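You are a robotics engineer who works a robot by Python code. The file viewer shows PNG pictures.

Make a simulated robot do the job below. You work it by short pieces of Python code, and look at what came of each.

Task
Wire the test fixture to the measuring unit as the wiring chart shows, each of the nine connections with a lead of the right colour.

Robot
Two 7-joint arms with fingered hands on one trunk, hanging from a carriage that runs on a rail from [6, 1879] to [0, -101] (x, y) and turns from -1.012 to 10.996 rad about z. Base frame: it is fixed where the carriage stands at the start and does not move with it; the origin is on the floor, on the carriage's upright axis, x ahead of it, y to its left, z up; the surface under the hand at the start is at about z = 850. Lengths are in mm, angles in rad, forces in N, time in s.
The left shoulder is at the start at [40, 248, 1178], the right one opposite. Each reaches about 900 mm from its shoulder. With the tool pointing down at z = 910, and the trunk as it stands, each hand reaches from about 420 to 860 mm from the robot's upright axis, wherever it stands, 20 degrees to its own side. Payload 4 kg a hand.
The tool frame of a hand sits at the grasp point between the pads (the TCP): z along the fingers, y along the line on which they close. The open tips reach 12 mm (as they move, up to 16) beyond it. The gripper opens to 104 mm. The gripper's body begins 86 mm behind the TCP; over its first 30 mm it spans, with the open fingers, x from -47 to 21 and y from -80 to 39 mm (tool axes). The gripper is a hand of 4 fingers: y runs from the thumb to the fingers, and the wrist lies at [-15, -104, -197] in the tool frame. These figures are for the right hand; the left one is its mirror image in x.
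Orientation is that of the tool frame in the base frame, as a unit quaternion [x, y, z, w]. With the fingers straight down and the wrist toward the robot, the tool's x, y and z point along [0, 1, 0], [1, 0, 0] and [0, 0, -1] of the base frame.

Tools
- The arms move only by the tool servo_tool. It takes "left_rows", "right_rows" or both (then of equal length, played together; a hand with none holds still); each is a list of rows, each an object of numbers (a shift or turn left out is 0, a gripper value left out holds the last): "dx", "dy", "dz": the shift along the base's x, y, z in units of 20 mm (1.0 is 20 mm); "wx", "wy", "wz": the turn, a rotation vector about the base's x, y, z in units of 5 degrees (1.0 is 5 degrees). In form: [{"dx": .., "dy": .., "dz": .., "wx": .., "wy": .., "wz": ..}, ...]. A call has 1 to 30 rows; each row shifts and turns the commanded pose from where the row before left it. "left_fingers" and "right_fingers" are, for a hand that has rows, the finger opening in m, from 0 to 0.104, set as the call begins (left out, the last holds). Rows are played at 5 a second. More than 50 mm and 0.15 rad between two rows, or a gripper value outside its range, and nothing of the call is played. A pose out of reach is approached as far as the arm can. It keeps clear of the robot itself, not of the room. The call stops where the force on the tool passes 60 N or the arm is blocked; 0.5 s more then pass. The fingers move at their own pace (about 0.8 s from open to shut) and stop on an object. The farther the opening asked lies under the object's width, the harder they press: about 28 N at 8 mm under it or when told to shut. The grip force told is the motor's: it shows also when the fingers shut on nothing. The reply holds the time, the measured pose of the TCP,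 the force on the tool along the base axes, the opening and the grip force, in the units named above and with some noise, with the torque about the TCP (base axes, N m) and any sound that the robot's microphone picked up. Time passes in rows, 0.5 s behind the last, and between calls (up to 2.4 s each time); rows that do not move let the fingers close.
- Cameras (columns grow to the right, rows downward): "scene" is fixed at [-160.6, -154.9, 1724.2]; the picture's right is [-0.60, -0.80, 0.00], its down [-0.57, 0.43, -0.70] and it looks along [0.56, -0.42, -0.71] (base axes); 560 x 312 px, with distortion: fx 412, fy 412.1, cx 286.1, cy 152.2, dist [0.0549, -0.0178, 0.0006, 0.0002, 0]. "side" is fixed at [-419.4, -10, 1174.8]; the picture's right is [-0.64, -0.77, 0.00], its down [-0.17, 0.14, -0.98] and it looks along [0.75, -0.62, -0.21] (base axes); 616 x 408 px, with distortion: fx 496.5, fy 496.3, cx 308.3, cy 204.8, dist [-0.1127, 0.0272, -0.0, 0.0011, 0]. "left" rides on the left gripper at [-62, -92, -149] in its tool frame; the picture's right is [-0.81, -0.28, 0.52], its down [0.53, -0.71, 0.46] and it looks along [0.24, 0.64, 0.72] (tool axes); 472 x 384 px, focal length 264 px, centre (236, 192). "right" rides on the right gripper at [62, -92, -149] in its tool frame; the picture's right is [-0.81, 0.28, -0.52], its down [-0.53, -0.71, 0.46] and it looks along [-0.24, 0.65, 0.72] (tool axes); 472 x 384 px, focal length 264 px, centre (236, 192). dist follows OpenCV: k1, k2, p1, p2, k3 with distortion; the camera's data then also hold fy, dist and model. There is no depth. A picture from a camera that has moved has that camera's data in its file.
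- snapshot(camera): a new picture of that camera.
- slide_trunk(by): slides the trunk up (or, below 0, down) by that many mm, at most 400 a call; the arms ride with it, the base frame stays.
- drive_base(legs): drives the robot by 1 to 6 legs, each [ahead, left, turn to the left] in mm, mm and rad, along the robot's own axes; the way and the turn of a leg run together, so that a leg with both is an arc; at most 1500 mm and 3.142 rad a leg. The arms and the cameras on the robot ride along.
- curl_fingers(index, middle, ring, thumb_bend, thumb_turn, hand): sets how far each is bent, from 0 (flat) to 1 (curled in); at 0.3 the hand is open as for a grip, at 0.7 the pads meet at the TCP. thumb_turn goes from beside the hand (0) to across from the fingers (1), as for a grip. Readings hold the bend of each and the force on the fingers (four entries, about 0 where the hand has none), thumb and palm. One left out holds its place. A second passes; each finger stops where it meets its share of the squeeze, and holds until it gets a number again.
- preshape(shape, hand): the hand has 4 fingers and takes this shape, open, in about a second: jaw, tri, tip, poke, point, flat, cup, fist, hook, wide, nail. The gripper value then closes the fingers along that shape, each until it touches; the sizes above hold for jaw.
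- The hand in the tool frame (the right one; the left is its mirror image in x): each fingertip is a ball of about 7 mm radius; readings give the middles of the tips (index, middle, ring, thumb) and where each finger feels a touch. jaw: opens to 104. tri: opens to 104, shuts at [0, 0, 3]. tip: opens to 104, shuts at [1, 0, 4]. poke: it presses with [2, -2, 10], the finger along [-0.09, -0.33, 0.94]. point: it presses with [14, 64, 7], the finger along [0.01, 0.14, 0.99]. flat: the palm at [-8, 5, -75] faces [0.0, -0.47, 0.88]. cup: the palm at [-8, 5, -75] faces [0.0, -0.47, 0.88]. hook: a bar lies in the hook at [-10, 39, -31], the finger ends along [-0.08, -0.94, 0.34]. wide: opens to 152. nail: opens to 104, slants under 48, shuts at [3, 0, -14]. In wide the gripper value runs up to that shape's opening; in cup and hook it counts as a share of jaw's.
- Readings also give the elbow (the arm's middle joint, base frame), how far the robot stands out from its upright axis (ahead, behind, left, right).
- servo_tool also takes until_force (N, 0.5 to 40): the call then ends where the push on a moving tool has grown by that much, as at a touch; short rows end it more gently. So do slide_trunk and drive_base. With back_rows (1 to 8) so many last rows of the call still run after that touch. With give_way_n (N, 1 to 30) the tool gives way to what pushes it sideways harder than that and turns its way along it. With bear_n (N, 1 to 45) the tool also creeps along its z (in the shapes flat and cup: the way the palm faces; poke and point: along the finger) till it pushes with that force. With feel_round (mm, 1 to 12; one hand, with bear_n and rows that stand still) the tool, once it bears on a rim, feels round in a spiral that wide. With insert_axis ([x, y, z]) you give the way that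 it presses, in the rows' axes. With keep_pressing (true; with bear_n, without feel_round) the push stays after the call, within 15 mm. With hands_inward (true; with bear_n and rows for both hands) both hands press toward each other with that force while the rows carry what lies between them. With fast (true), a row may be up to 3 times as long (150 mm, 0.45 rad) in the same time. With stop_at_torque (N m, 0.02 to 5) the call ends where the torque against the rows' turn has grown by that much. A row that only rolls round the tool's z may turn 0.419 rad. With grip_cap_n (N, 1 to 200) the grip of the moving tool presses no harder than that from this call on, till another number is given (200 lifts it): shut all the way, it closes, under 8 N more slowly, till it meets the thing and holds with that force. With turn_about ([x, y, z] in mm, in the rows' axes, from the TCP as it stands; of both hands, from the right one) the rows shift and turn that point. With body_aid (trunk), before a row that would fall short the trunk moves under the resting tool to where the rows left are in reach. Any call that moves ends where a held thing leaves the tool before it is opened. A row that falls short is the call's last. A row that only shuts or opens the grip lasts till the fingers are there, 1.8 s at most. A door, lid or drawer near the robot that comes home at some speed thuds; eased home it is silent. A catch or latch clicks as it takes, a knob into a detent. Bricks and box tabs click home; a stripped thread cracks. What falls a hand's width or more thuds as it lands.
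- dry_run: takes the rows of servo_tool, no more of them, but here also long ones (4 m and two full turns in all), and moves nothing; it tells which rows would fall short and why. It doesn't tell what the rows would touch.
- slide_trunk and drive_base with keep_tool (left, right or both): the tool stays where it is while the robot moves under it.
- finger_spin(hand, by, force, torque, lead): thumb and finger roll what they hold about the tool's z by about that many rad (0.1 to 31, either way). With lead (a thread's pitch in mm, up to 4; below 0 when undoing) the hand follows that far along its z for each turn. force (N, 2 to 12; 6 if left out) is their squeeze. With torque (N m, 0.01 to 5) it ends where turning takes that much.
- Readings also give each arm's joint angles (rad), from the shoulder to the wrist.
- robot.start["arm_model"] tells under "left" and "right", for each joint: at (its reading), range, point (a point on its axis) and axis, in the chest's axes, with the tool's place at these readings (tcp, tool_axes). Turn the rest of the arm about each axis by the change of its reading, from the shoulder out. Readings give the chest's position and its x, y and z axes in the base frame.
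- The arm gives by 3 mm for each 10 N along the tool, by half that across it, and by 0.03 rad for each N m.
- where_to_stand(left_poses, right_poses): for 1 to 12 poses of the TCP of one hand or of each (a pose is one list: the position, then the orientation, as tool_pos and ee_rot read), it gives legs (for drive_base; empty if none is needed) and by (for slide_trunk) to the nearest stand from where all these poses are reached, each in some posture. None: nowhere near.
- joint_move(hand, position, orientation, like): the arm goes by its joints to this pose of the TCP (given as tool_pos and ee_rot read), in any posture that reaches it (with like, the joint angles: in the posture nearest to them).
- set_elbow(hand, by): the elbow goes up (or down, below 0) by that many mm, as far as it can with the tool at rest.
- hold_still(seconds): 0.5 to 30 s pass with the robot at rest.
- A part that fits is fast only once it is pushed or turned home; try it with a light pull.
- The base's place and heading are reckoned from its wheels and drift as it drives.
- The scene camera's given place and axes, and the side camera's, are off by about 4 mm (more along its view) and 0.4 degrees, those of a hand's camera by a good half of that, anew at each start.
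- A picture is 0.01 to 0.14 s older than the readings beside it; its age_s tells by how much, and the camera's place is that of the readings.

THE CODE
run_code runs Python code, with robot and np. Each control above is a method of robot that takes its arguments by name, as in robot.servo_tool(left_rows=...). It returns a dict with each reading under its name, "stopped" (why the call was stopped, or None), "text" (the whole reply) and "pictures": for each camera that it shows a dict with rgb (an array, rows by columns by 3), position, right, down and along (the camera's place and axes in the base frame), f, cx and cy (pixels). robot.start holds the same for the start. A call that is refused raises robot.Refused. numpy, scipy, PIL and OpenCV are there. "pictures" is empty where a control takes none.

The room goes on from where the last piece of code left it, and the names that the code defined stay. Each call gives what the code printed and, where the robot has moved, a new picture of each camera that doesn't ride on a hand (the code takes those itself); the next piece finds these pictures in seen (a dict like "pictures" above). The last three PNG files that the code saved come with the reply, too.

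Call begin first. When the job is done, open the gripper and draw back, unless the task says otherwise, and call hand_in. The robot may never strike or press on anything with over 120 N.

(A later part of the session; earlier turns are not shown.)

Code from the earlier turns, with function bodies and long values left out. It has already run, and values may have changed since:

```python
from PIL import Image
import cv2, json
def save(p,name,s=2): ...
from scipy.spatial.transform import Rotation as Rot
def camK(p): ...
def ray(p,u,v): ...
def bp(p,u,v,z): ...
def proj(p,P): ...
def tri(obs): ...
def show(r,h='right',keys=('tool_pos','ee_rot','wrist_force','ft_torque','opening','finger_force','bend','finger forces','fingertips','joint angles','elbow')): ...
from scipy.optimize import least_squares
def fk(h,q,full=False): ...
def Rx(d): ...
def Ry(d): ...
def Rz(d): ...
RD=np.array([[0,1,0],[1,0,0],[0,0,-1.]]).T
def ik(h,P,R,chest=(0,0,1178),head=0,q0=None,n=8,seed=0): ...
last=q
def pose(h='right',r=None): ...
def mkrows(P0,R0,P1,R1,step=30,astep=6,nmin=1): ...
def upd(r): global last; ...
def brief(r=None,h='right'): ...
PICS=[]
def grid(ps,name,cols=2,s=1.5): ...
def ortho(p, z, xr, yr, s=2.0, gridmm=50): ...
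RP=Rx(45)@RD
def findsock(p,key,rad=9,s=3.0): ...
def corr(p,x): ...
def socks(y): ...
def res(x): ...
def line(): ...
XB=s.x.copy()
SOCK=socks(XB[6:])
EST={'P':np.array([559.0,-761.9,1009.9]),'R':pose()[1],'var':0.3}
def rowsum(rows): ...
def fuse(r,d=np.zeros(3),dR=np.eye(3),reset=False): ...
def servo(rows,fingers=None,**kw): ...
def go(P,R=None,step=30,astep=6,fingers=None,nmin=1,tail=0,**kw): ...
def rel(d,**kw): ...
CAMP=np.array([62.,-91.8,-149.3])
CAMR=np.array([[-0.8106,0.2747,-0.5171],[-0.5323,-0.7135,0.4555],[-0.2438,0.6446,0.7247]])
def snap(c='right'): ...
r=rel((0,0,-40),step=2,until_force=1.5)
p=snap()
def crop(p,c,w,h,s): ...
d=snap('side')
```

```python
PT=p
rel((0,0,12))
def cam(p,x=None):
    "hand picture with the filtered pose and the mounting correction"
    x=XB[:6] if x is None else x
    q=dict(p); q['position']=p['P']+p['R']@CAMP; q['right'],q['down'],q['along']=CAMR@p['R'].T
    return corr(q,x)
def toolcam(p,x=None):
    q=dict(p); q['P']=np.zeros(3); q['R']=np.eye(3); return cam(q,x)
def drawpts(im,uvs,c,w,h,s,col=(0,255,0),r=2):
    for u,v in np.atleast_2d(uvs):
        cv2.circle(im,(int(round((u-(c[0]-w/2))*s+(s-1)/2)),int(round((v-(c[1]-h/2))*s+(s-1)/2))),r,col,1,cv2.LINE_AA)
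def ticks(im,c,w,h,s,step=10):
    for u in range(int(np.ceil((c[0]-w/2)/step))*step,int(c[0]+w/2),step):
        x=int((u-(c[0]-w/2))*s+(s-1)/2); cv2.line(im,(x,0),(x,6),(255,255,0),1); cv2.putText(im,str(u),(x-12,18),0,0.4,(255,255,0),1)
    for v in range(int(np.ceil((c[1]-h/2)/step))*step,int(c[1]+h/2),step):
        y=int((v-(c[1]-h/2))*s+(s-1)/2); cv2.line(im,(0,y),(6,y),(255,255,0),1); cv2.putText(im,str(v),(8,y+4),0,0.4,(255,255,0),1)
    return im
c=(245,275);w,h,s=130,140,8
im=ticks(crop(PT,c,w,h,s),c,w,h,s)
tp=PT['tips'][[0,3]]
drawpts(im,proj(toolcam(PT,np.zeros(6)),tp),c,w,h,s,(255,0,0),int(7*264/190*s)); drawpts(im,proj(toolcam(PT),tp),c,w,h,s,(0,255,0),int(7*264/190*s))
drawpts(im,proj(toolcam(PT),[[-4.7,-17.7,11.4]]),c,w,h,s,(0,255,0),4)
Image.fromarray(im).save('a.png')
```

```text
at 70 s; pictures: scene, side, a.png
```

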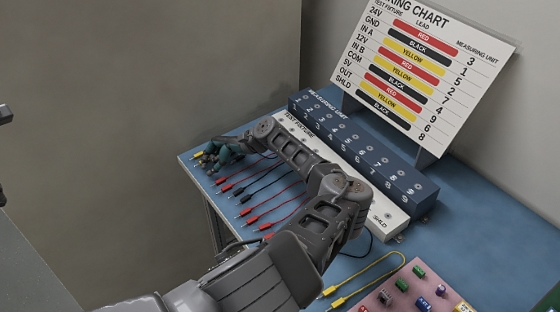

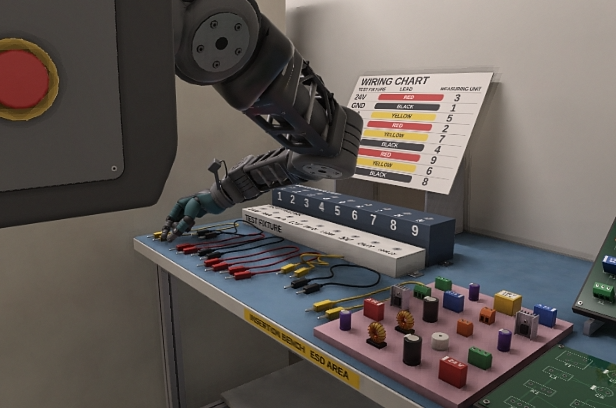

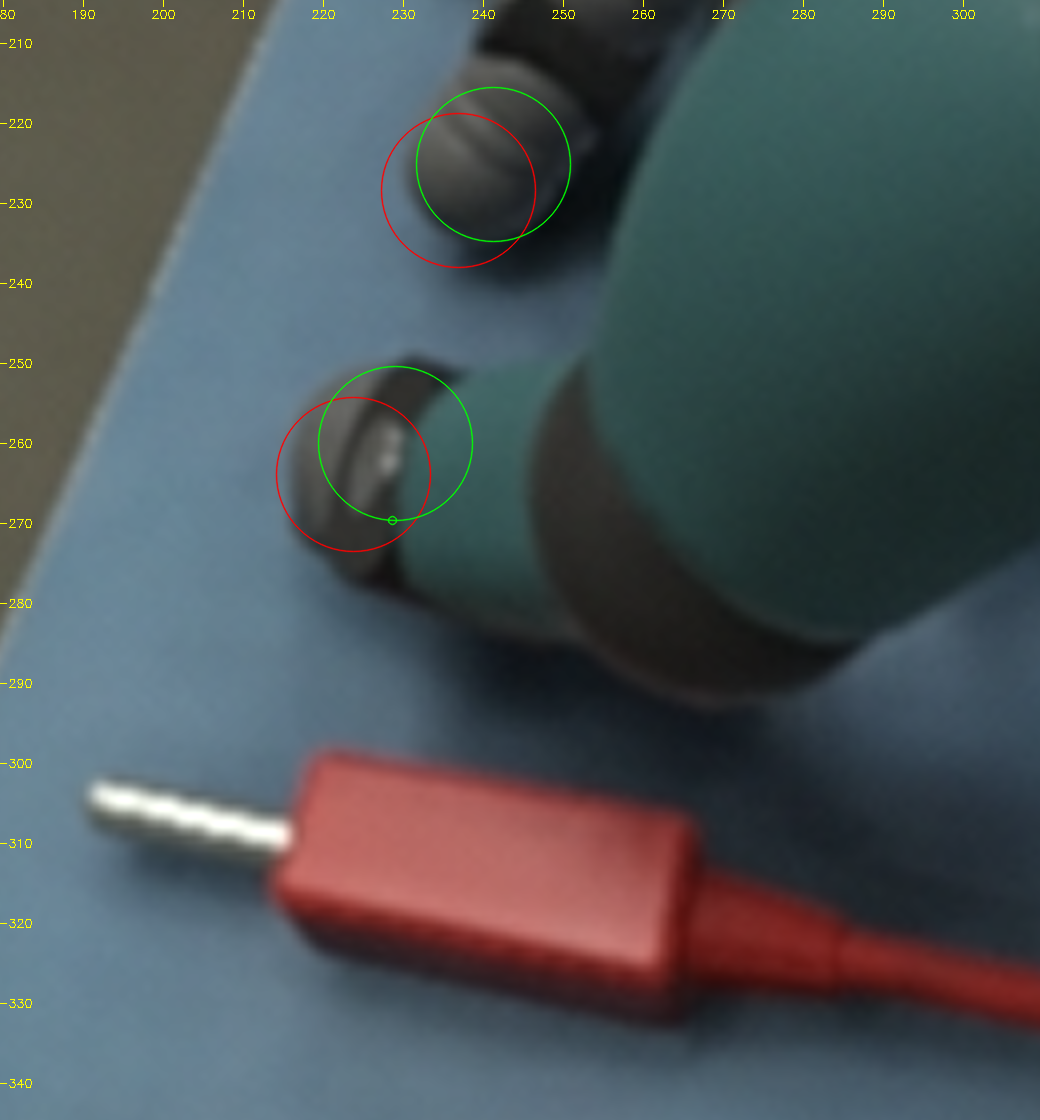

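```python
cp=cam(PT)
def f(x):
    cx,cy,yaw,L,W,H,pin=x; R=Rz(yaw); o=np.array([cx,cy,850])
    pts=np.array([[W/2,L/2,H],[W/2,-L/2,H],[-W/2,-L/2,H],[-W/2,L/2,H],[-W/2,L/2,0],[-W/2,-L/2,0],[0,L/2+pin,H/2]])@R.T+o
    return (proj(cp,pts)-np.array([(220,297.5),(267.5,306.5),(264.5,326.5),(212.5,316),(220,324.5),(265.5,333.5),(190,305.5)])).ravel()
s=least_squares(f,[546,-456,0,30,15,10,18]); print(s.x,s.fun)
print(bp(cp,285,324.5,855),bp(cp,305,329,852), bp(cp,305,326,852),bp(cp,305,332,852))
```

```text
[ 538.4  -454.01    1.17   29.08   10.85   12.38   19.84] [-0.71  0.23 -0.37 -0.34 -0.9  -0.04  1.25  0.34 -0.6  -0.5   1.28  0.54  0.05 -0.26]
[ 538.86 -478.55  855.  ] [ 539.71 -489.13  852.  ] [ 541.26 -488.97  852.  ] [ 538.18 -489.28  852.  ]
at 70 s; pictures: none, as the robot has not moved
```

```python
from scipy.optimize import minimize
def plugparts():
    a=np.linspace(0,2*np.pi,12,endpoint=False)
    cs=np.array([[sx*x,sz*z] for sx in(1,-1) for sz in(1,-1) for x,z in((6,5),(5,6))])
    body=np.array([[x,y,z] for x,z in cs for y in(15,-15)])
    pin=np.array([[r*np.cos(t),y,r*np.sin(t)] for t in a for r,y in((2,15),(2,33.5),(1.0,35))])
    relf=np.array([[r*np.cos(t),y,r*np.sin(t)] for t in a for r,y in((4,-15),(2.3,-27))])
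    return [body,pin,relf]
PARTS=plugparts()
def fastproj(cp,P):
    K,d,R,c=camK(cp); X=(P-c)@R.T
    if np.any(d): return proj(cp,P)
    return np.stack([K[0,0]*X[:,0]/X[:,2]+K[0,2],K[1,1]*X[:,1]/X[:,2]+K[1,2]],1)
def polys(cp,o,R): return [cv2.convexHull(fastproj(cp,pt@R.T+o).astype(np.float32))[:,0,:] for pt in PARTS]
def drawplug(im,cp,o,R,c,w,h,s,col=(0,255,0)):
    for pl in polys(cp,o,R):
        q=((pl-np.array([c[0]-w/2,c[1]-h/2]))*s+(s-1)/2); cv2.polylines(im,[np.round(q*16).astype(np.int32)],True,col,1,cv2.LINE_AA,4)
def fgmap(rgb):
    f=cv2.GaussianBlur(rgb.astype(np.float32),(0,0),0.6); R,G,B=f[...,0],f[...,1],f[...,2]
    b=(B-R)/(B+R+8); return b
def plugfit(p,g,col='k',rng=(6,6,12),show=True):
    cp=cam(p); c=fastproj(cp,np.array([[g[0],g[1],856.]]))[0].round(); w,h,s=130,110,4
    rgb=crop(p,c,w,h,s); b=fgmap(rgb)
    b0=np.percentile(b,70)
    f=np.clip((b0*0.5-b)/(b0*0.5),-1,1) if col=='k' else np.clip((b0*0.1-b)/(b0*0.9),-1,1)
    fp=np.clip((b0*0.6-b)/(b0*0.4),-1,1)
    def sc(x):
        t=0
        for k,pl in enumerate(polys(cp,np.array([x[0],x[1],856.]),Rz(x[2]))):
            q=((pl-np.array([c[0]-w/2,c[1]-h/2]))*s+(s-1)/2); x0,y0=np.maximum(np.floor(q.min(0)).astype(int)-1,0); x1,y1=np.ceil(q.max(0)).astype(int)+2
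            F=(fp if k==1 else f)[y0:y1,x0:x1]
            if F.size==0: continue
            m=np.zeros(F.shape,np.uint8); cv2.fillConvexPoly(m,np.round((q-[x0,y0])*16).astype(np.int32),255,cv2.LINE_AA,4)
            t+=(F*m).sum()/255*(1,2,0.5)[k]
        return -t/s/s
    G=[(g[0]+a,g[1]+b_,g[2]+t) for a in np.arange(-rng[0],rng[0]+.1,2) for b_ in np.arange(-rng[1],rng[1]+.1,3) for t in np.arange(-rng[2],rng[2]+.1,6)]
    x=np.array(min(G,key=sc),float)
    r=minimize(sc,x,method='Nelder-Mead',options=dict(initial_simplex=np.vstack([x,x+np.diag([1,1.5,3])]),xatol=.05,fatol=.1))
    im=rgb.copy(); drawplug(im,cp,np.array([r.x[0],r.x[1],856.]),Rz(r.x[2]),c,w,h,s)
    return r.x,-r.fun,im
x,sc_,im1=plugfit(PT,(540,-455,0),'r'); print(x,sc_)
def Rpick(yaw,tilt=45): return Rz(yaw)@Rx(tilt)@RD
rel((0,0,50))
go(np.array([588,-545,856])+np.array([22,-22,50]),Rpick(0,42),fingers=0.019,tail=2); brief()
p=snap(); x,sc_,im2=plugfit(p,(586,-545,0),'k'); print(x,sc_)
grid([im1,im2],'a.png',s=1); save(p,'b.png')
```

```text
[ 538.7  -454.59    0.68] 1917.11572265625
right P [ 606.5 -555.7  907.9] z-axis [ 0.    0.67 -0.74] F [0.1, -0.6, -1.2] op 20.2 gf 0.2 elb [249.3, -475.6, 1140.0] q [ 1.    0.83 -0.66  0.28  2.   -1.28 -0.67] stop None
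[ 584.39 -544.46    4.61] 565.8218994140625
at 73 s; pictures: scene, side, a.png, b.png
```

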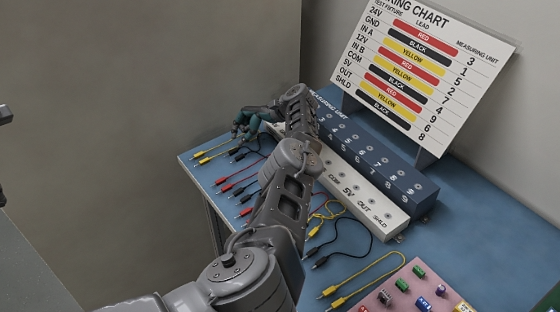

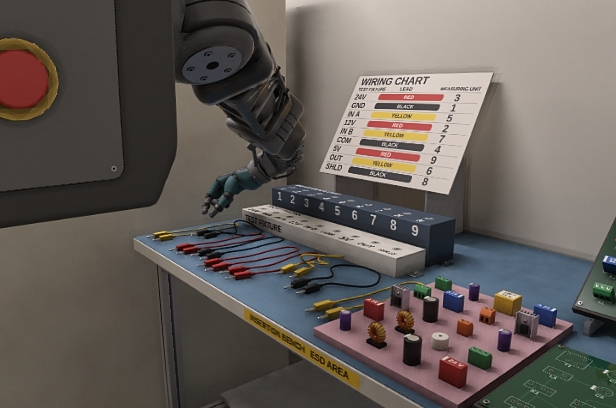

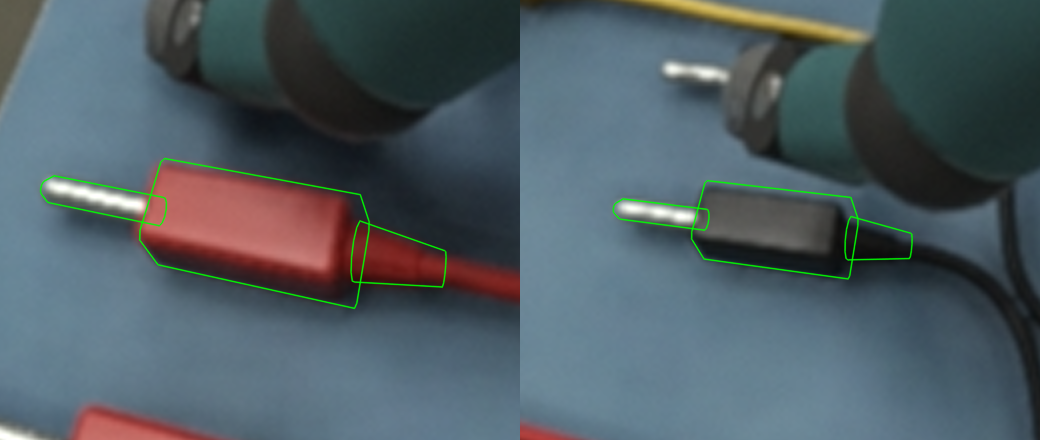

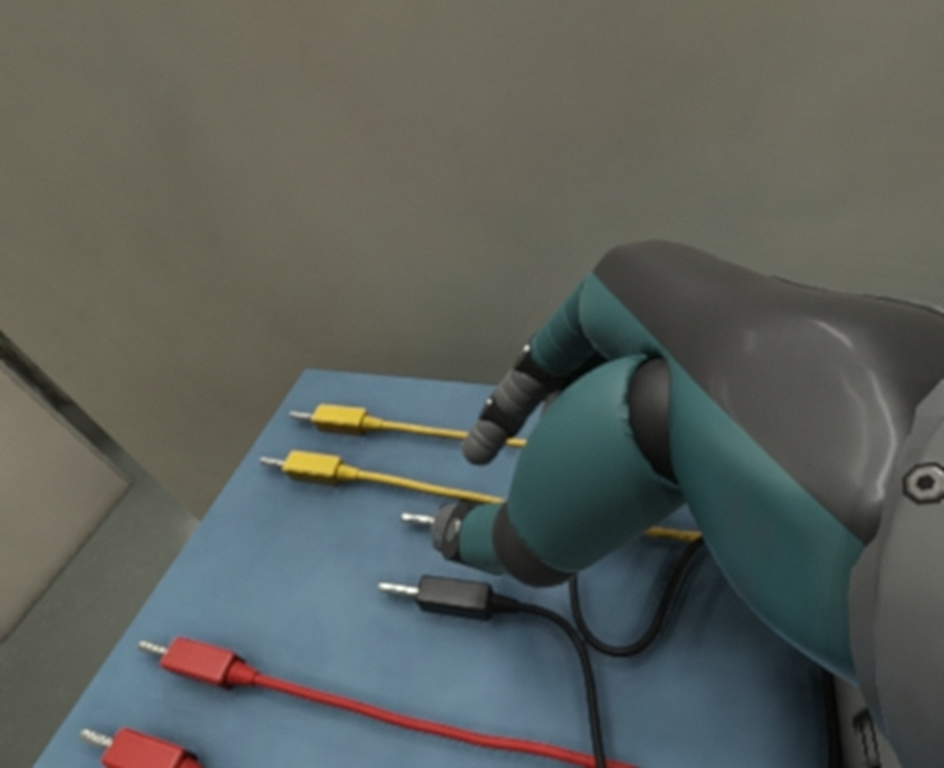

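```python
go((520,-500,1000),Rpick(0,30),tail=1); brief()
r=upd(robot.drive_base(legs=[[0,-90,0]])); print(r['stopped'],r['robot x, y, heading'],r['chest position'],r['chest axes']); brief()
upd(robot.hold_still(seconds=1)); fuse(last,reset=True); brief()
```

```text
right P [ 520.8 -501.4  999. ] z-axis [-0.01  0.5  -0.87] F [0.0, 0.0, 0.4] op 20.2 gf 0.0 elb [72.0, -573.5, 1234.8] q [ 0.41  1.54 -0.61  1.53  2.19 -0.78 -0.18] stop None
None [-0.8, -87.4, 0.0] [0.5, -89.7, 1247.2] [[1.0, -0.0002, 0.0], [0.0002, 1.0, -0.0004], [0.0, 0.0004, 1.0]]
right P [ 522.  -592.2  999.3] z-axis [-0.01  0.5  -0.87] F [-0.4, 0.4, 0.4] op 20.2 gf 0.1 elb [75.0, -660.3, 1232.0] q [ 0.41  1.54 -0.61  1.52  2.19 -0.78 -0.18] stop None
right P [ 522.  -592.2  999. ] z-axis [-0.01  0.5  -0.87] F [0.37, -0.01, -0.17] op 20.2 gf 0.0 elb [75.0, -660.3, 1232.0] q [ 0.41  1.54 -0.61  1.52  2.19 -0.78 -0.18] stop None
at 77 s; pictures: scene, side
```

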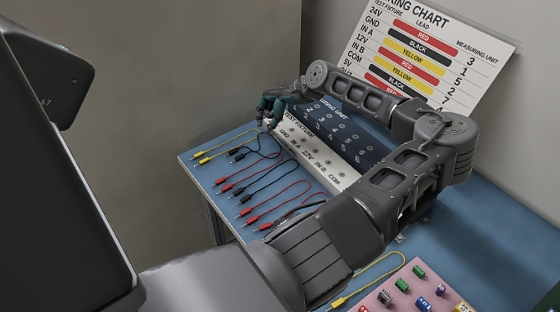

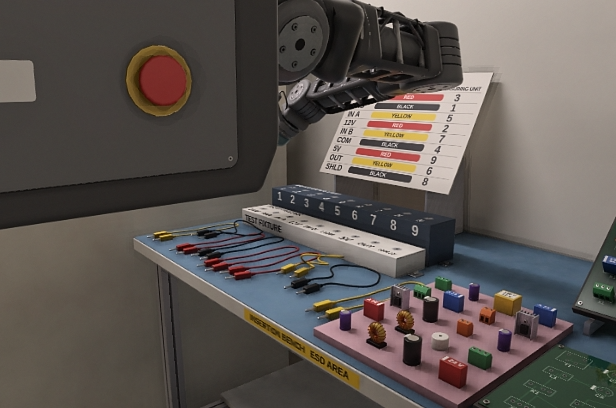

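```python
TIPM=np.array([0.3,-0.5,3.5])
def hover(g,col,tilt=42,op=0.018,off=(22,-22,50),rng=(6,6,12)):
    R=Rpick(g[2],tilt); go(np.array([g[0],g[1],856])+Rz(g[2])@np.array(off,float),R,fingers=op,tail=3); brief()
    p=snap(); x,sc_,im=plugfit(p,g,col,rng); print('plug',x,round(sc_)); return x,p,im
def graspP(x,R,back=2.0,z=None):
    P=np.array([x[0],x[1],856.])+Rz(x[2])@np.array([0,-back,0])-R@TIPM
    if z is not None: P[2]=z
    return P
x,p,im=hover((584.4,-544.5,4.6),'k')
R=Rpick(x[2],42)
go(graspP(x,R,z=882),R,tail=2); brief()
p2=snap()
c=(235,255);w,h,s=130,110,4
im2=crop(p2,c,w,h,s); drawplug(im2,cam(p2),np.array([x[0],x[1],856.]),Rz(x[2]),c,w,h,s)
grid([im,im2],'a.png',s=1)
```

```text
right P [ 607.2 -565.   906.4] z-axis [-0.05  0.67 -0.74] F [0.31, -0.26, -0.38] op 20.7 gf 0.0 elb [190.3, -590.9, 1109.6] q [ 0.71  0.95 -0.61  0.86  2.03 -1.09 -0.42] stop None
plug [ 584.76 -544.4     4.53] 543
right P [ 586.5 -548.2  881.2] z-axis [-0.05  0.67 -0.74] F [0.1, -0.43, -0.03] op 20.7 gf 0.0 elb [164.8, -601.6, 1100.9] q [ 0.57  1.   -0.58  1.    2.07 -1.   -0.41] stop None
at 80 s; pictures: scene, side, a.png
```

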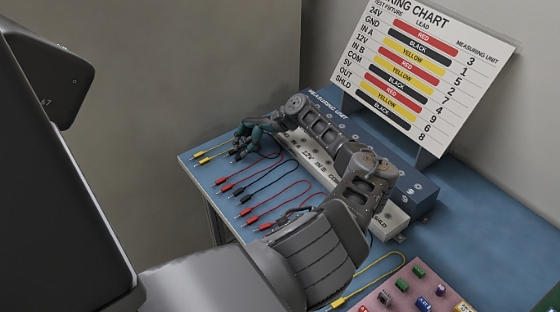

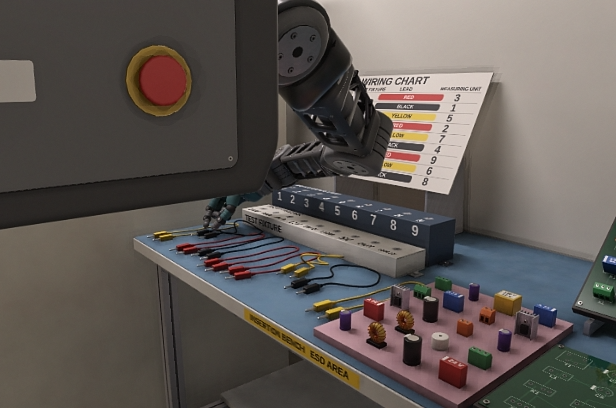

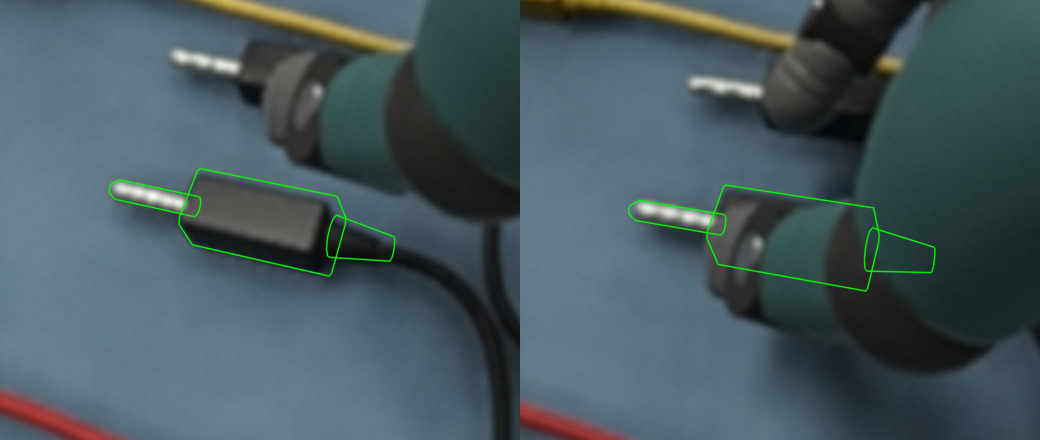

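```python
def feel(r=None):
    r=r or last
    print('  ff',r['right_finger forces'],'tips',r['right_fingertips'][0],r['right_fingertips'][3],'touch',r.get('right_touch'),'tq',r['right_ft_torque'],'bend',r['right_bend'],{k:r[k] for k in r if 'sound' in k or 'heard' in k})
go(graspP(x,R,z=868),R)
r=go(graspP(x,R,z=856),R,step=1,until_force=2); brief(); feel()
p1=snap()
servo([{}]*5,fingers=0.0); brief(); feel()
p2=snap()
c=(235,250);w,h,s=110,90,5
grid([crop(p1,c,w,h,s),crop(p2,c,w,h,s)],'a.png',s=1)
```

```text
STOPPED stopped in row 8 (right hand): the force on the tool changed by as much as was asked; the commanded pose now lies on the row's line, as far along as the tool got
right P [ 585.6 -548.6  861.7] z-axis [-0.05  0.67 -0.74] F [0.0, 0.3, 0.3] op 16.9 gf 0.0 elb [169.0, -593.3, 1093.4] q [ 0.56  0.96 -0.58  0.94  2.07 -1.01 -0.46] stop stopped in row 8 (right hand): the force on the tool changed by as much as was asked; the commanded pose now lies on the row's line, as far along as the tool got
  ff [0.5, 0.0, 0.0, 0.0, 0.4, 0.1] tips [-0.3, 16.3, 4.2] [-0.2, -16.9, 3.4] touch [[-4.7, 16.7, 12.3], None, None, [-5.4, -19.5, 11.0]] tq [0.01, -0.03, 0.03] bend [0.62, 0.93, 0.95, 0.63, 1.0] {}
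right P [ 585.5 -547.9  861.8] z-axis [-0.05  0.67 -0.74] F [-0.04, -0.05, 0.49] op 7.2 gf 12.7 elb [168.7, -593.3, 1093.7] q [ 0.56  0.96 -0.58  0.95  2.07 -1.   -0.46] stop None
  ff [11.6, 0.0, 0.0, 0.1, 11.9, 0.0] tips [0.9, 7.1, 3.9] [-0.2, -12.9, 2.9] touch [[1.1, 3.9, 4.3], None, None, [0.2, -8.1, 2.7]] tq [0.0, 0.01, 0.0] bend [0.68, 0.97, 1.0, 0.65, 1.0] {}
at 84 s; pictures: scene, side, a.png
```

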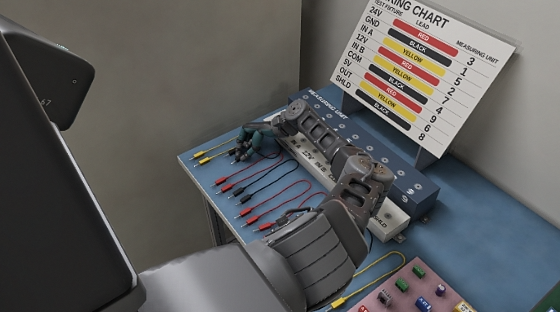

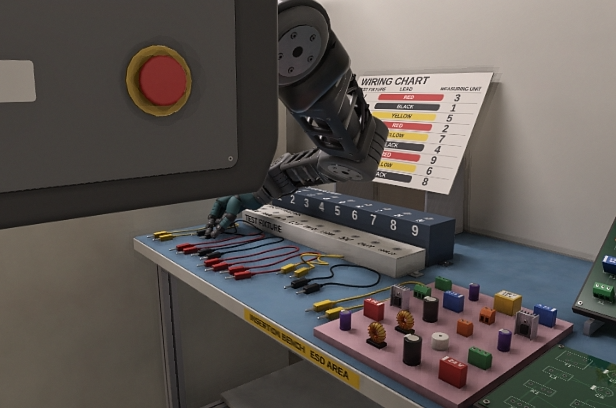

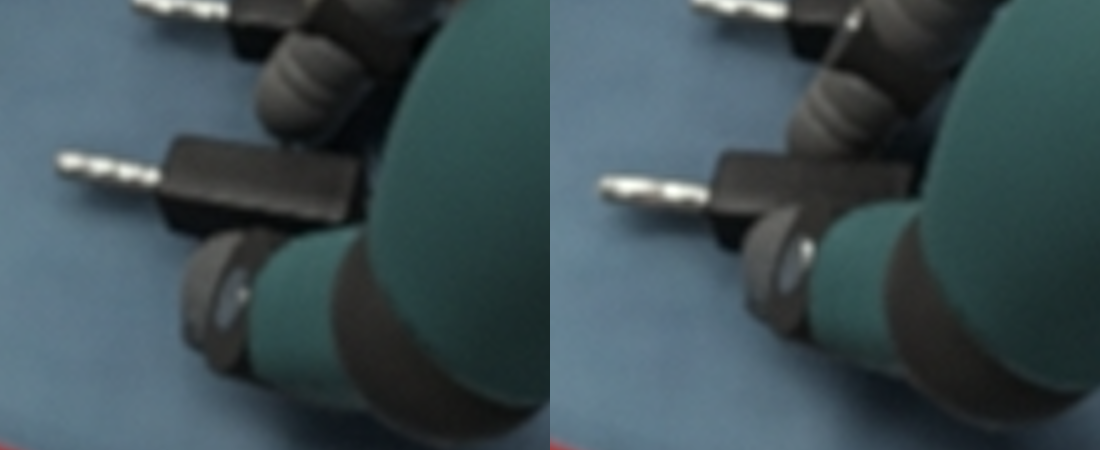

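```python
rel((0,0,40),step=8,tail=1); brief(); feel(); p3=snap()
go((570,-580,960),Rpick(0,0),tail=1); brief(); feel(); p4=snap()
go((560,-640,970),Rpick(0,-48),tail=2); brief(); feel(); p5=snap()
c=(225,250);w,h,s=110,90,5
grid([ticks(crop(p,c,w,h,s),c,w,h,s) for p in (p3,p4,p5)],'a.png',s=1,cols=3)
save(p5,'b.png')
```

```text
right P [ 585.5 -549.4  903.5] z-axis [-0.05  0.67 -0.74] F [0.3, -0.4, -0.3] op 7.2 gf 12.7 elb [157.9, -608.3, 1108.4] q [ 0.56  1.03 -0.56  1.06  2.05 -1.01 -0.36] stop None
  ff [11.8, 0.0, 0.0, 0.0, 11.6, 0.0] tips [0.9, 7.1, 3.9] [-0.2, -12.9, 2.9] touch [[0.8, 4.3, 4.3], None, None, [0.7, -8.1, 3.3]] tq [0.01, -0.03, -0.01] bend [0.68, 1.0, 1.0, 0.65, 1.0] {}
right P [ 570.4 -579.9  960.6] z-axis [-0.  0. -1.] F [-0.7, 0.4, 0.1] op 7.2 gf 12.5 elb [116.9, -647.6, 1181.7] q [ 0.65  1.33 -0.73  1.65  1.19 -0.9   0.31] stop None
  ff [11.8, 0.0, 0.0, 0.0, 11.6, 0.0] tips [0.9, 7.1, 3.9] [-0.2, -12.9, 2.9] touch [[1.1, 3.4, 4.2], None, None, [1.0, -8.5, 2.8]] tq [0.05, 0.0, -0.02] bend [0.68, 1.0, 1.0, 0.65, 1.0] {}
right P [ 558.9 -640.7  971.3] z-axis [ 0.   -0.74 -0.67] F [0.64, -0.11, -0.04] op 7.2 gf 12.5 elb [134.4, -639.5, 1165.0] q [ 0.7   1.26 -0.92  1.81  0.28 -1.25  0.44] stop None
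  ff [11.6, 0.0, 0.1, 0.0, 11.6, 0.0] tips [0.9, 7.1, 3.9] [0.5, -12.8, 2.1] touch [[1.7, 4.1, 3.5], None, None, [0.7, -7.8, 2.7]] tq [0.02, -0.02, -0.01] bend [0.68, 1.0, 1.0, 0.65, 1.0] {}
at 91 s; pictures: scene, side, a.png, b.png
```

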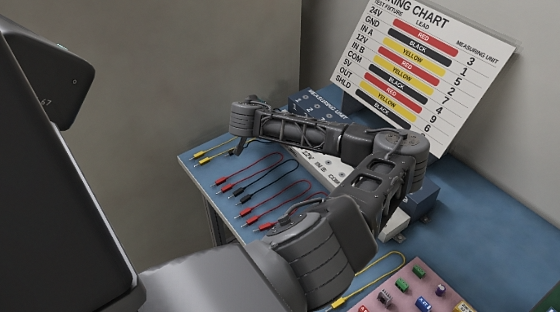

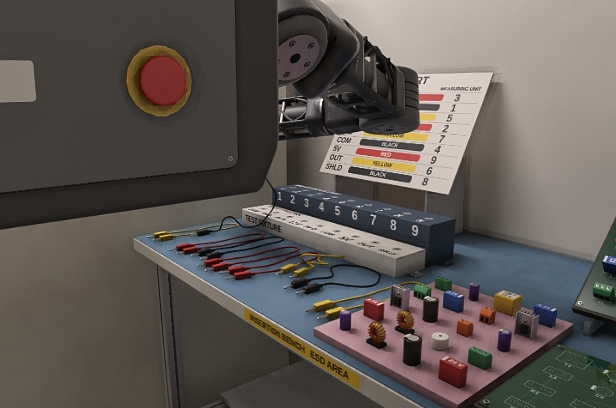

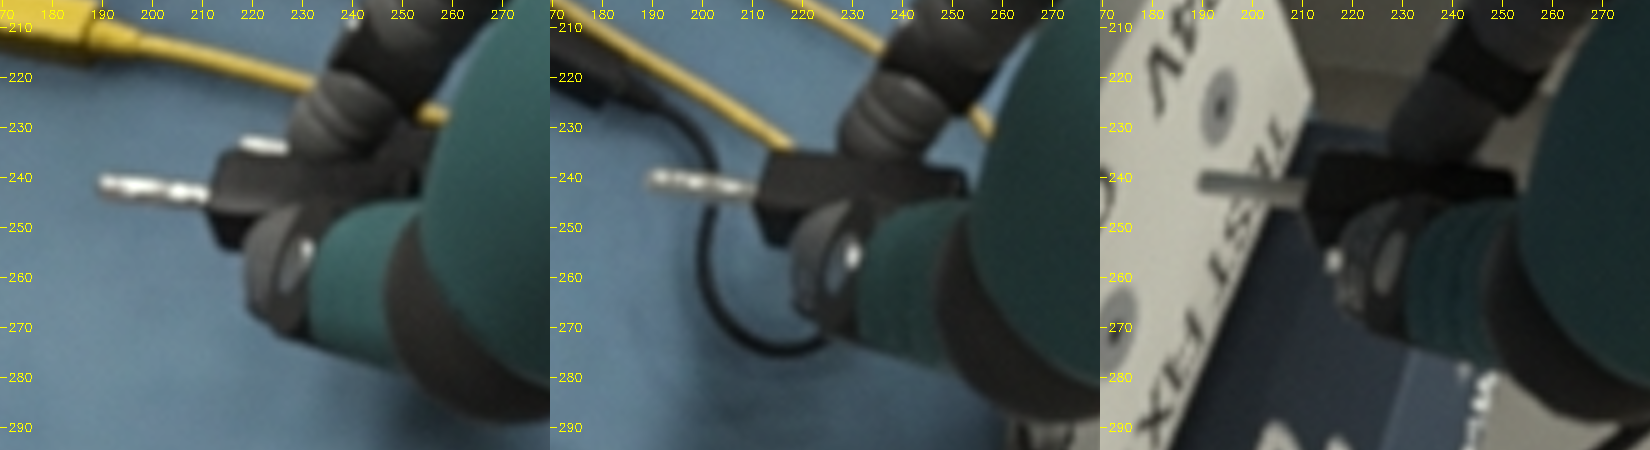

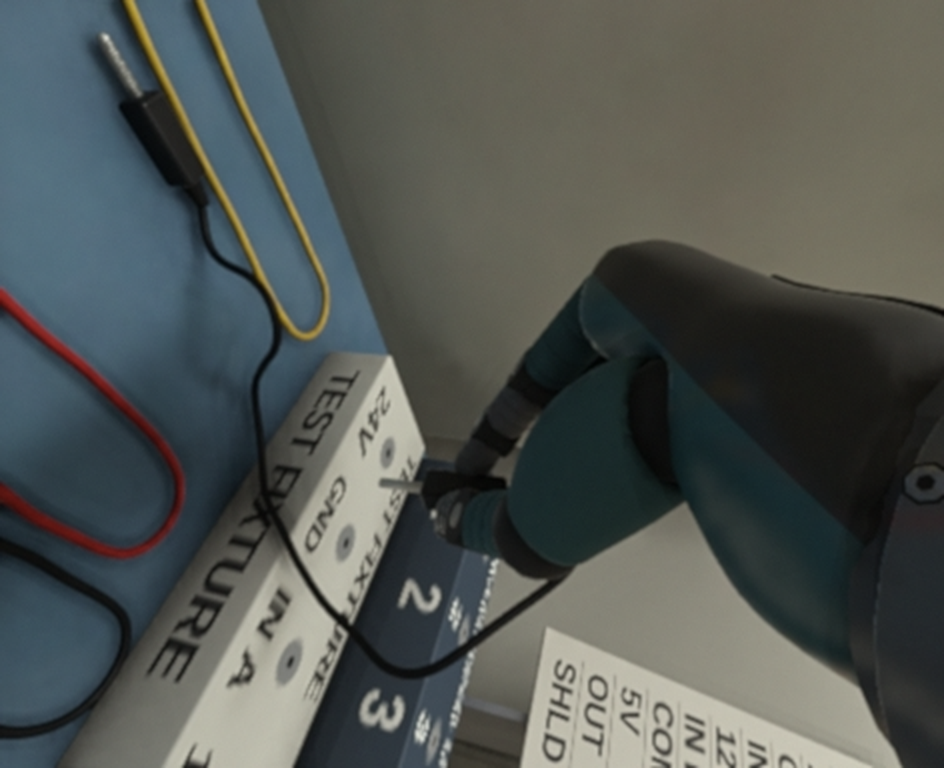

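```python
def plugparts(L=28,pin=19,W=12,H=12,ch=1.3):
    a=np.linspace(0,2*np.pi,12,endpoint=False)
    cs=np.array([[sx*x,sz*z] for sx in(1,-1) for sz in(1,-1) for x,z in((W/2,H/2-ch),(W/2-ch,H/2))])
    body=np.array([[x,y,z] for x,z in cs for y in(L/2-ch,-L/2+ch)]+[[sx*(W/2-ch),sy*L/2,sz*(H/2-ch)] for sx in(1,-1) for sy in(1,-1) for sz in(1,-1)])
    pn=np.array([[r*np.cos(t),y,r*np.sin(t)] for t in a for r,y in((2,L/2),(2,L/2+pin-1.2),(1.0,L/2+pin))])
    relf=np.array([[r*np.cos(t),y,r*np.sin(t)] for t in a for r,y in((4,-L/2),(2.3,-L/2-12))])
    return [body,pn,relf]
PARTS=plugparts(29,19)
out=[]
for p,g,col in [(PT,(538.7,-454.6,0.7),'r'),(p1,x,'k')]:
    xx,_,_=plugfit(p,g,col,(2,3,0)) if col=='r' else (np.array(x),0,0)
    cp=cam(p); c=fastproj(cp,np.array([[xx[0],xx[1],856.]]))[0].round()-[5,0]; w,h,s=100,50,12
    im=crop(p,c,w,h,s); im=np.clip(255*(im/255.)**0.6,0,255).astype(np.uint8); drawplug(im,cp,np.array([xx[0],xx[1],856.]),Rz(xx[2]),c,w,h,s); out.append(ticks(im,c,w,h,s)); print(xx)
grid(out,'a.png',cols=1,s=1)
```

```text
[ 538.82 -453.95    1.03]
[ 584.76 -544.4     4.53]
at 91 s; pictures: a.png
```

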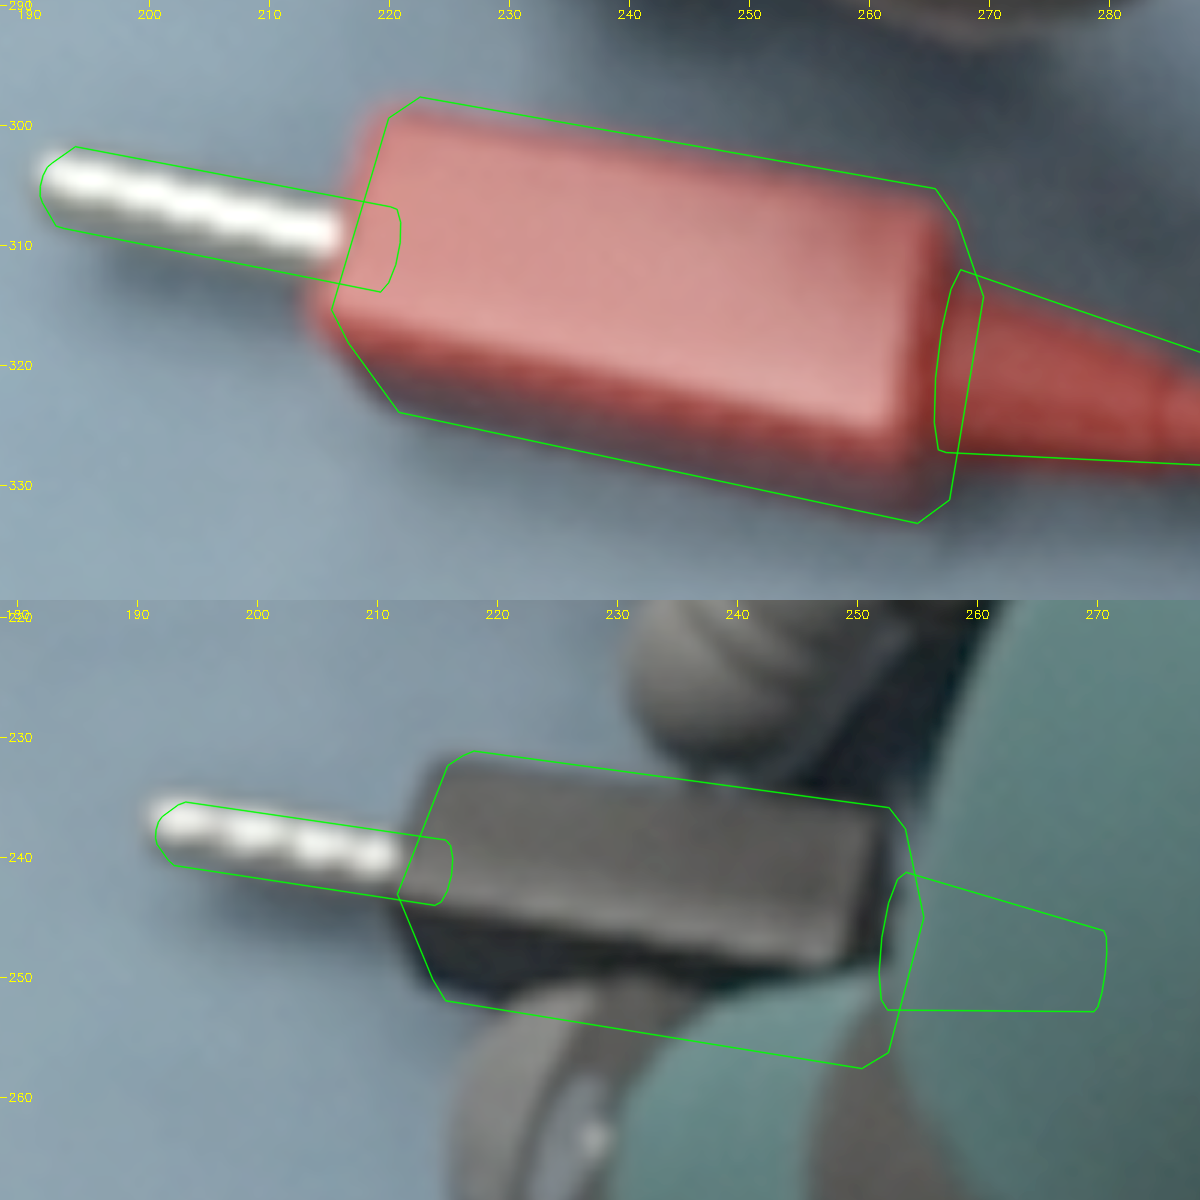

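```python
from scipy.ndimage import map_coordinates
PARTS=plugparts(30,18); TIPL=33.0
def plugR(tilt,yaw=0,roll=0):
    "plug axes in the tool frame when picked with this tilt"
    return Rpick(0,tilt).T@Rz(yaw)@Ry(roll)
def edgepts(cp,o,R):
    pls=polys(cp,o,R); E=[]
    for k in(0,1):
        pl=pls[k]; cen=pl.mean(0)
        for a,b in zip(pl,np.roll(pl,-1,0)):
            L=np.linalg.norm(b-a)
            if L<1e-6: continue
            n=np.array([(b-a)[1],-(b-a)[0]])/L; m=max(1,int(L*1.5))
            for t in (np.arange(m)+.5)/m:
                q=a+t*(b-a); E.append([q[0],q[1],n[0],n[1],L/m*(1.5 if k else 1),k])
    E=np.array(E); keep=np.ones(len(E),bool)
    for i,e in enumerate(E):
        if e[5]==1 and cv2.pointPolygonTest(pls[0].reshape(-1,1,2),(float(e[0]),float(e[1])),True)>-1: keep[i]=False
        if e[5]==0 and (e[0]>250 or (e[0]>218 and e[1]>243) ): keep[i]=False
    return E[keep]
def handfit(ps,tilt0,o0,yc,free=False):
    cp=toolcam(ps[0]); Gs=[]
    for p in ps:
        f=np.minimum(p['rgb'].astype(np.float32),200); f=np.sqrt(f+4)
        Gs.append([(cv2.Sobel(f[...,c],cv2.CV_32F,1,0)/8,cv2.Sobel(f[...,c],cv2.CV_32F,0,1)/8) for c in range(3)])
    def mk(x): return np.array([o0[0]+x[0],yc,o0[2]+x[1]]),plugR(tilt0+x[2])
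    def sc(x):
        E=edgepts(cp,*mk(x)); t=0
        for G in Gs:
            g2=sum((map_coordinates(gx,[E[:,1],E[:,0]],order=1)*E[:,2]+map_coordinates(gy,[E[:,1],E[:,0]],order=1)*E[:,3])**2 for gx,gy in G)
            t+=(np.tanh(np.sqrt(g2)/2)*E[:,4]).sum()/E[:,4].sum()
        return -t/len(Gs)
    G=[(a,b,t) for a in(-3,-1.5,0,1.5,3) for b in(-3,-1.5,0,1.5,3) for t in(-9,-6,-3,0,3,6,9)]
    best=None
    for x in sorted(G,key=sc)[:3]:
        x=np.array(x,float); r=minimize(sc,x,method='Nelder-Mead',options=dict(initial_simplex=np.vstack([x,x+np.diag([.7,.7,2])]),xatol=.05,fatol=1e-4))
        if best is None or r.fun<best.fun: best=r
    o,R=mk(best.x); print('handfit d',best.x,'score',round(-best.fun,3),'o',o,'tip',o+TIPL*R[:,1]); return o,R,tilt0+best.x[2]
def gam(im,g=0.65): return np.clip(255*(im/255.)**g,0,255).astype(np.uint8)
def handview(p,o,R,c=(215,243),w=90,h=60,s=6):
    im=gam(crop(p,c,w,h,s)); drawplug(im,toolcam(p),o,R,c,w,h,s); return ticks(im,c,w,h,s)
o0=p1['R'].T@(np.array([x[0],x[1],856])-p1['P']); print(o0)
HO,HR,HT=handfit([p3,p4,p5],42,o0,-2.1)
grid([handview(p,HO,HR) for p in(p3,p4,p5)],'a.png',s=1,cols=3)
```

```text
[-0.65 -0.53  7.08]
handfit d [-0.26  1.86  0.35] score 0.609 o [-0.9  -2.1   8.94] tip [23.48 -2.1  31.17]
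at 91 s; pictures: a.png
```

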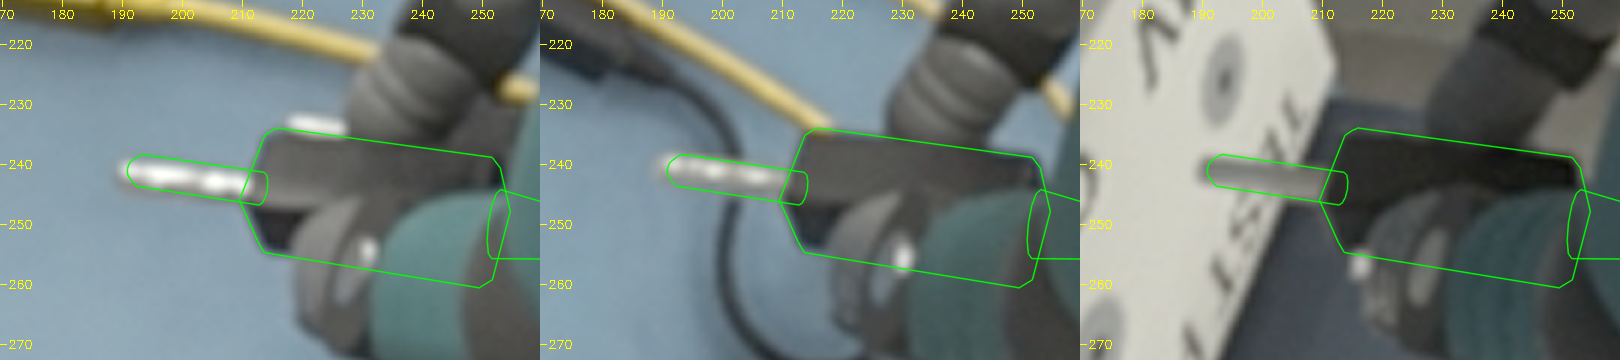

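```python
PARTS=plugparts(30,19); TIPL=34.0
HO,HR,HT=handfit([p3,p4,p5],42,o0,-2.1)
def tipT(): return HO+TIPL*HR[:,1]
def Rins(psi=0): return Rz(psi)@Rx(-90)@HR.T
def tipW(): return EST['P']+EST['R']@tipT()
def gotip(T,R=None,**kw):
    R=EST['R'] if R is None else R
    return go(np.array(T,float)-R@tipT(),R,**kw)
def locate(p,key,thr=0.8):
    "offset of the sockets (as seen) against the map"
    cp=cam(p); ob=[]
    for k in SOCK:
        if np.linalg.norm(SOCK[k]-cp['position'])>330: continue
        o=findsock(cp,k)
        if o and o[1]>thr and np.linalg.norm(o[2]-SOCK[k])<8: ob.append((k,o[0],o[1],o[2]-SOCK[k]))
    print('  socks',[(k[0]+str(k[1]),round(m,2),d[:2].round(1).tolist()) for k,uv,m,d in ob])
    if not ob: return np.zeros(3),ob
    def f(x):
        Rr=Rot.from_rotvec(np.radians(x[3:])).as_matrix(); c=SOCK[key]
        return np.r_[np.concatenate([(fastproj(cp,(c+Rr@(SOCK[k]-c)+x[:3])[None])[0]-uv)/(0.25 if k==key else 0.5) for k,uv,_,_ in ob]),x[:3]/[2,2,1.0],x[3:]/0.3]
    s=least_squares(f,np.zeros(6),loss='soft_l1'); print('  offset',s.x); return s.x[:3],ob
def sockview(p,S,c=(200,245),w=110,h=80,s=6):
    im=gam(crop(p,c,w,h,s),0.8); cp=cam(p)
    drawplug(im,toolcam(p),HO,HR,c,w,h,s); t=np.linspace(0,2*np.pi,24)
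    drawpts(im,fastproj(cp,S+8.3*np.stack([np.cos(t),np.sin(t),0*t],1)),c,w,h,s,(255,0,255),1); drawpts(im,fastproj(cp,S[None]),c,w,h,s,(255,0,255),2)
    T=p['P']+p['R']@tipT(); drawpts(im,fastproj(cp,np.array([[T[0],T[1],S[2]]])),c,w,h,s,(255,255,0),3)
    return ticks(im,c,w,h,s)
key=('F',1)
gotip(SOCK[key]+[0,0,35],Rins()); brief()
gotip(SOCK[key]+[0,0,14],Rins(),tail=3); brief()
p=snap(); off,ob=locate(p,key); S=SOCK[key]+off
Image.fromarray(sockview(p,S)).save('a.png'); save(p,'b.png')
```

```text
handfit d [-0.17  1.51  1.53] score 0.62 o [-0.81 -2.1   8.59] tip [23.84 -2.1  32.01]
right P [ 563.4 -708.   966. ] z-axis [-0.   -0.73 -0.69] F [0.5, -0.1, -1.0] op 7.2 gf 11.9 elb [119.2, -647.1, 1180.4] q [ 0.68  1.32 -0.89  1.68  0.35 -1.06  0.39] stop None
right P [ 559.7 -705.8  944.4] z-axis [-0.   -0.73 -0.68] F [-0.14, -0.25, -0.49] op 7.2 gf 13.4 elb [121.1, -643.4, 1172.5] q [ 0.65  1.3  -0.91  1.66  0.31 -1.04  0.43] stop None
  socks [('F0', 0.97, [-2.6, 0.9]), ('F1', 0.95, [-1.7, 0.8]), ('M2', 0.92, [-0.9, 4.7])]
  offset [-0.36 -1.38 -1.52  0.05  0.05  0.11]
at 93 s; pictures: scene, side, a.png, b.png
```

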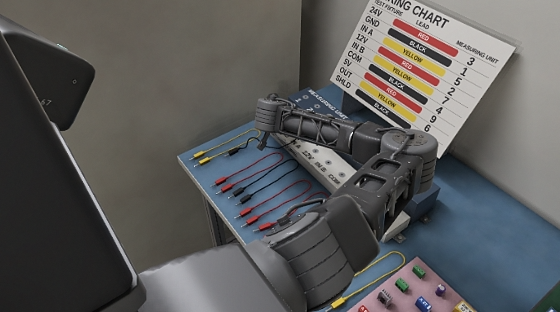

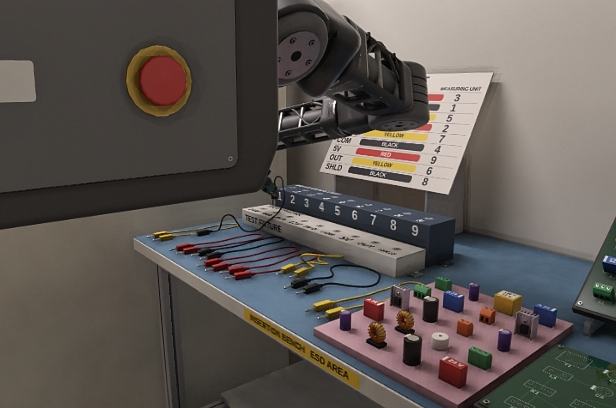

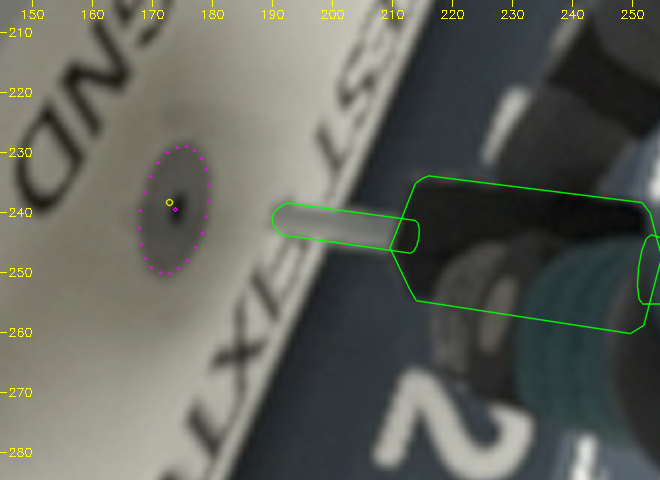

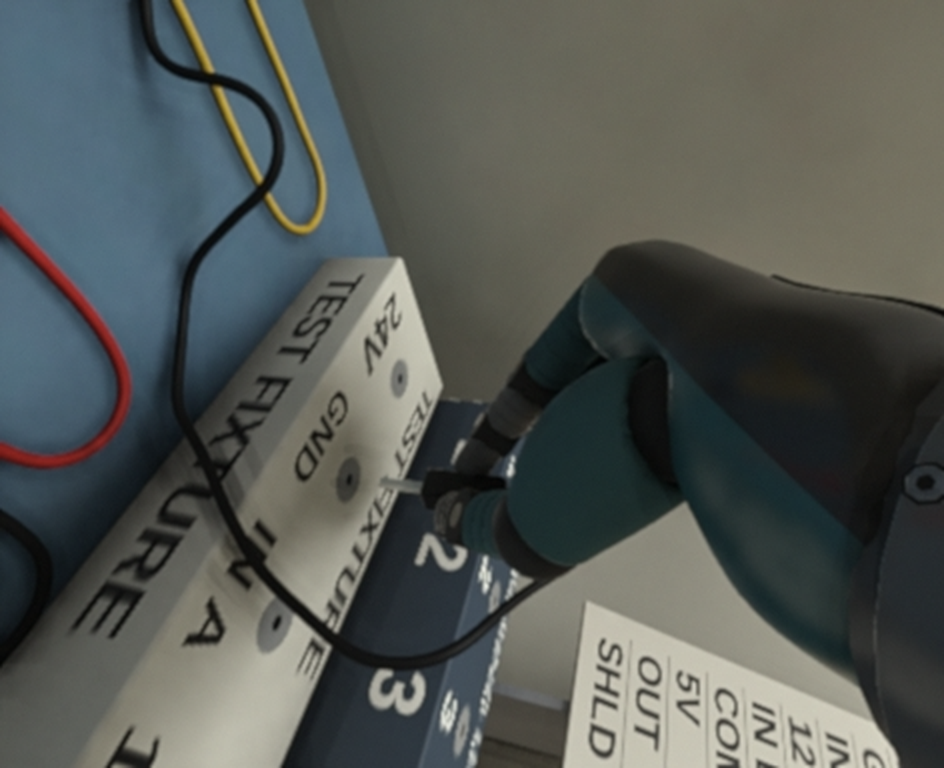

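```python
gotip(S+[0,0,4],tail=2); pa=snap()
r=gotip(S+[0,0,-8],step=1,until_force=2.5); brief(); feel(); print('tip-S',tipW()-S)
pb=snap()
grid([sockview(pa,S),sockview(pb,S)],'a.png',s=1)
```

```text
STOPPED stopped in row 9 (right hand): the force on the tool changed by as much as was asked; the commanded pose now lies on the row's line, as far along as the tool got
right P [ 562.2 -708.2  926.8] z-axis [-0.   -0.73 -0.69] F [0.1, -0.7, 0.3] op 6.4 gf 16.4 elb [122.3, -640.0, 1165.7] q [ 0.63  1.28 -0.92  1.62  0.28 -1.01  0.45] stop stopped in row 9 (right hand): the force on the tool changed by as much as was asked; the commanded pose now lies on the row's line, as far along as the tool got
  ff [16.6, 0.0, 0.0, 0.1, 16.6, 0.0] tips [3.4, 8.0, 3.8] [-2.4, -12.3, 2.4] touch [[1.3, 4.4, 3.7], None, None, [-0.8, -8.5, 2.8]] tq [-0.01, 0.02, 0.0] bend [0.69, 1.0, 1.0, 0.66, 1.0] {}
tip-S [ 0.99  0.51 -1.72]
at 96 s; pictures: scene, side, a.png
```

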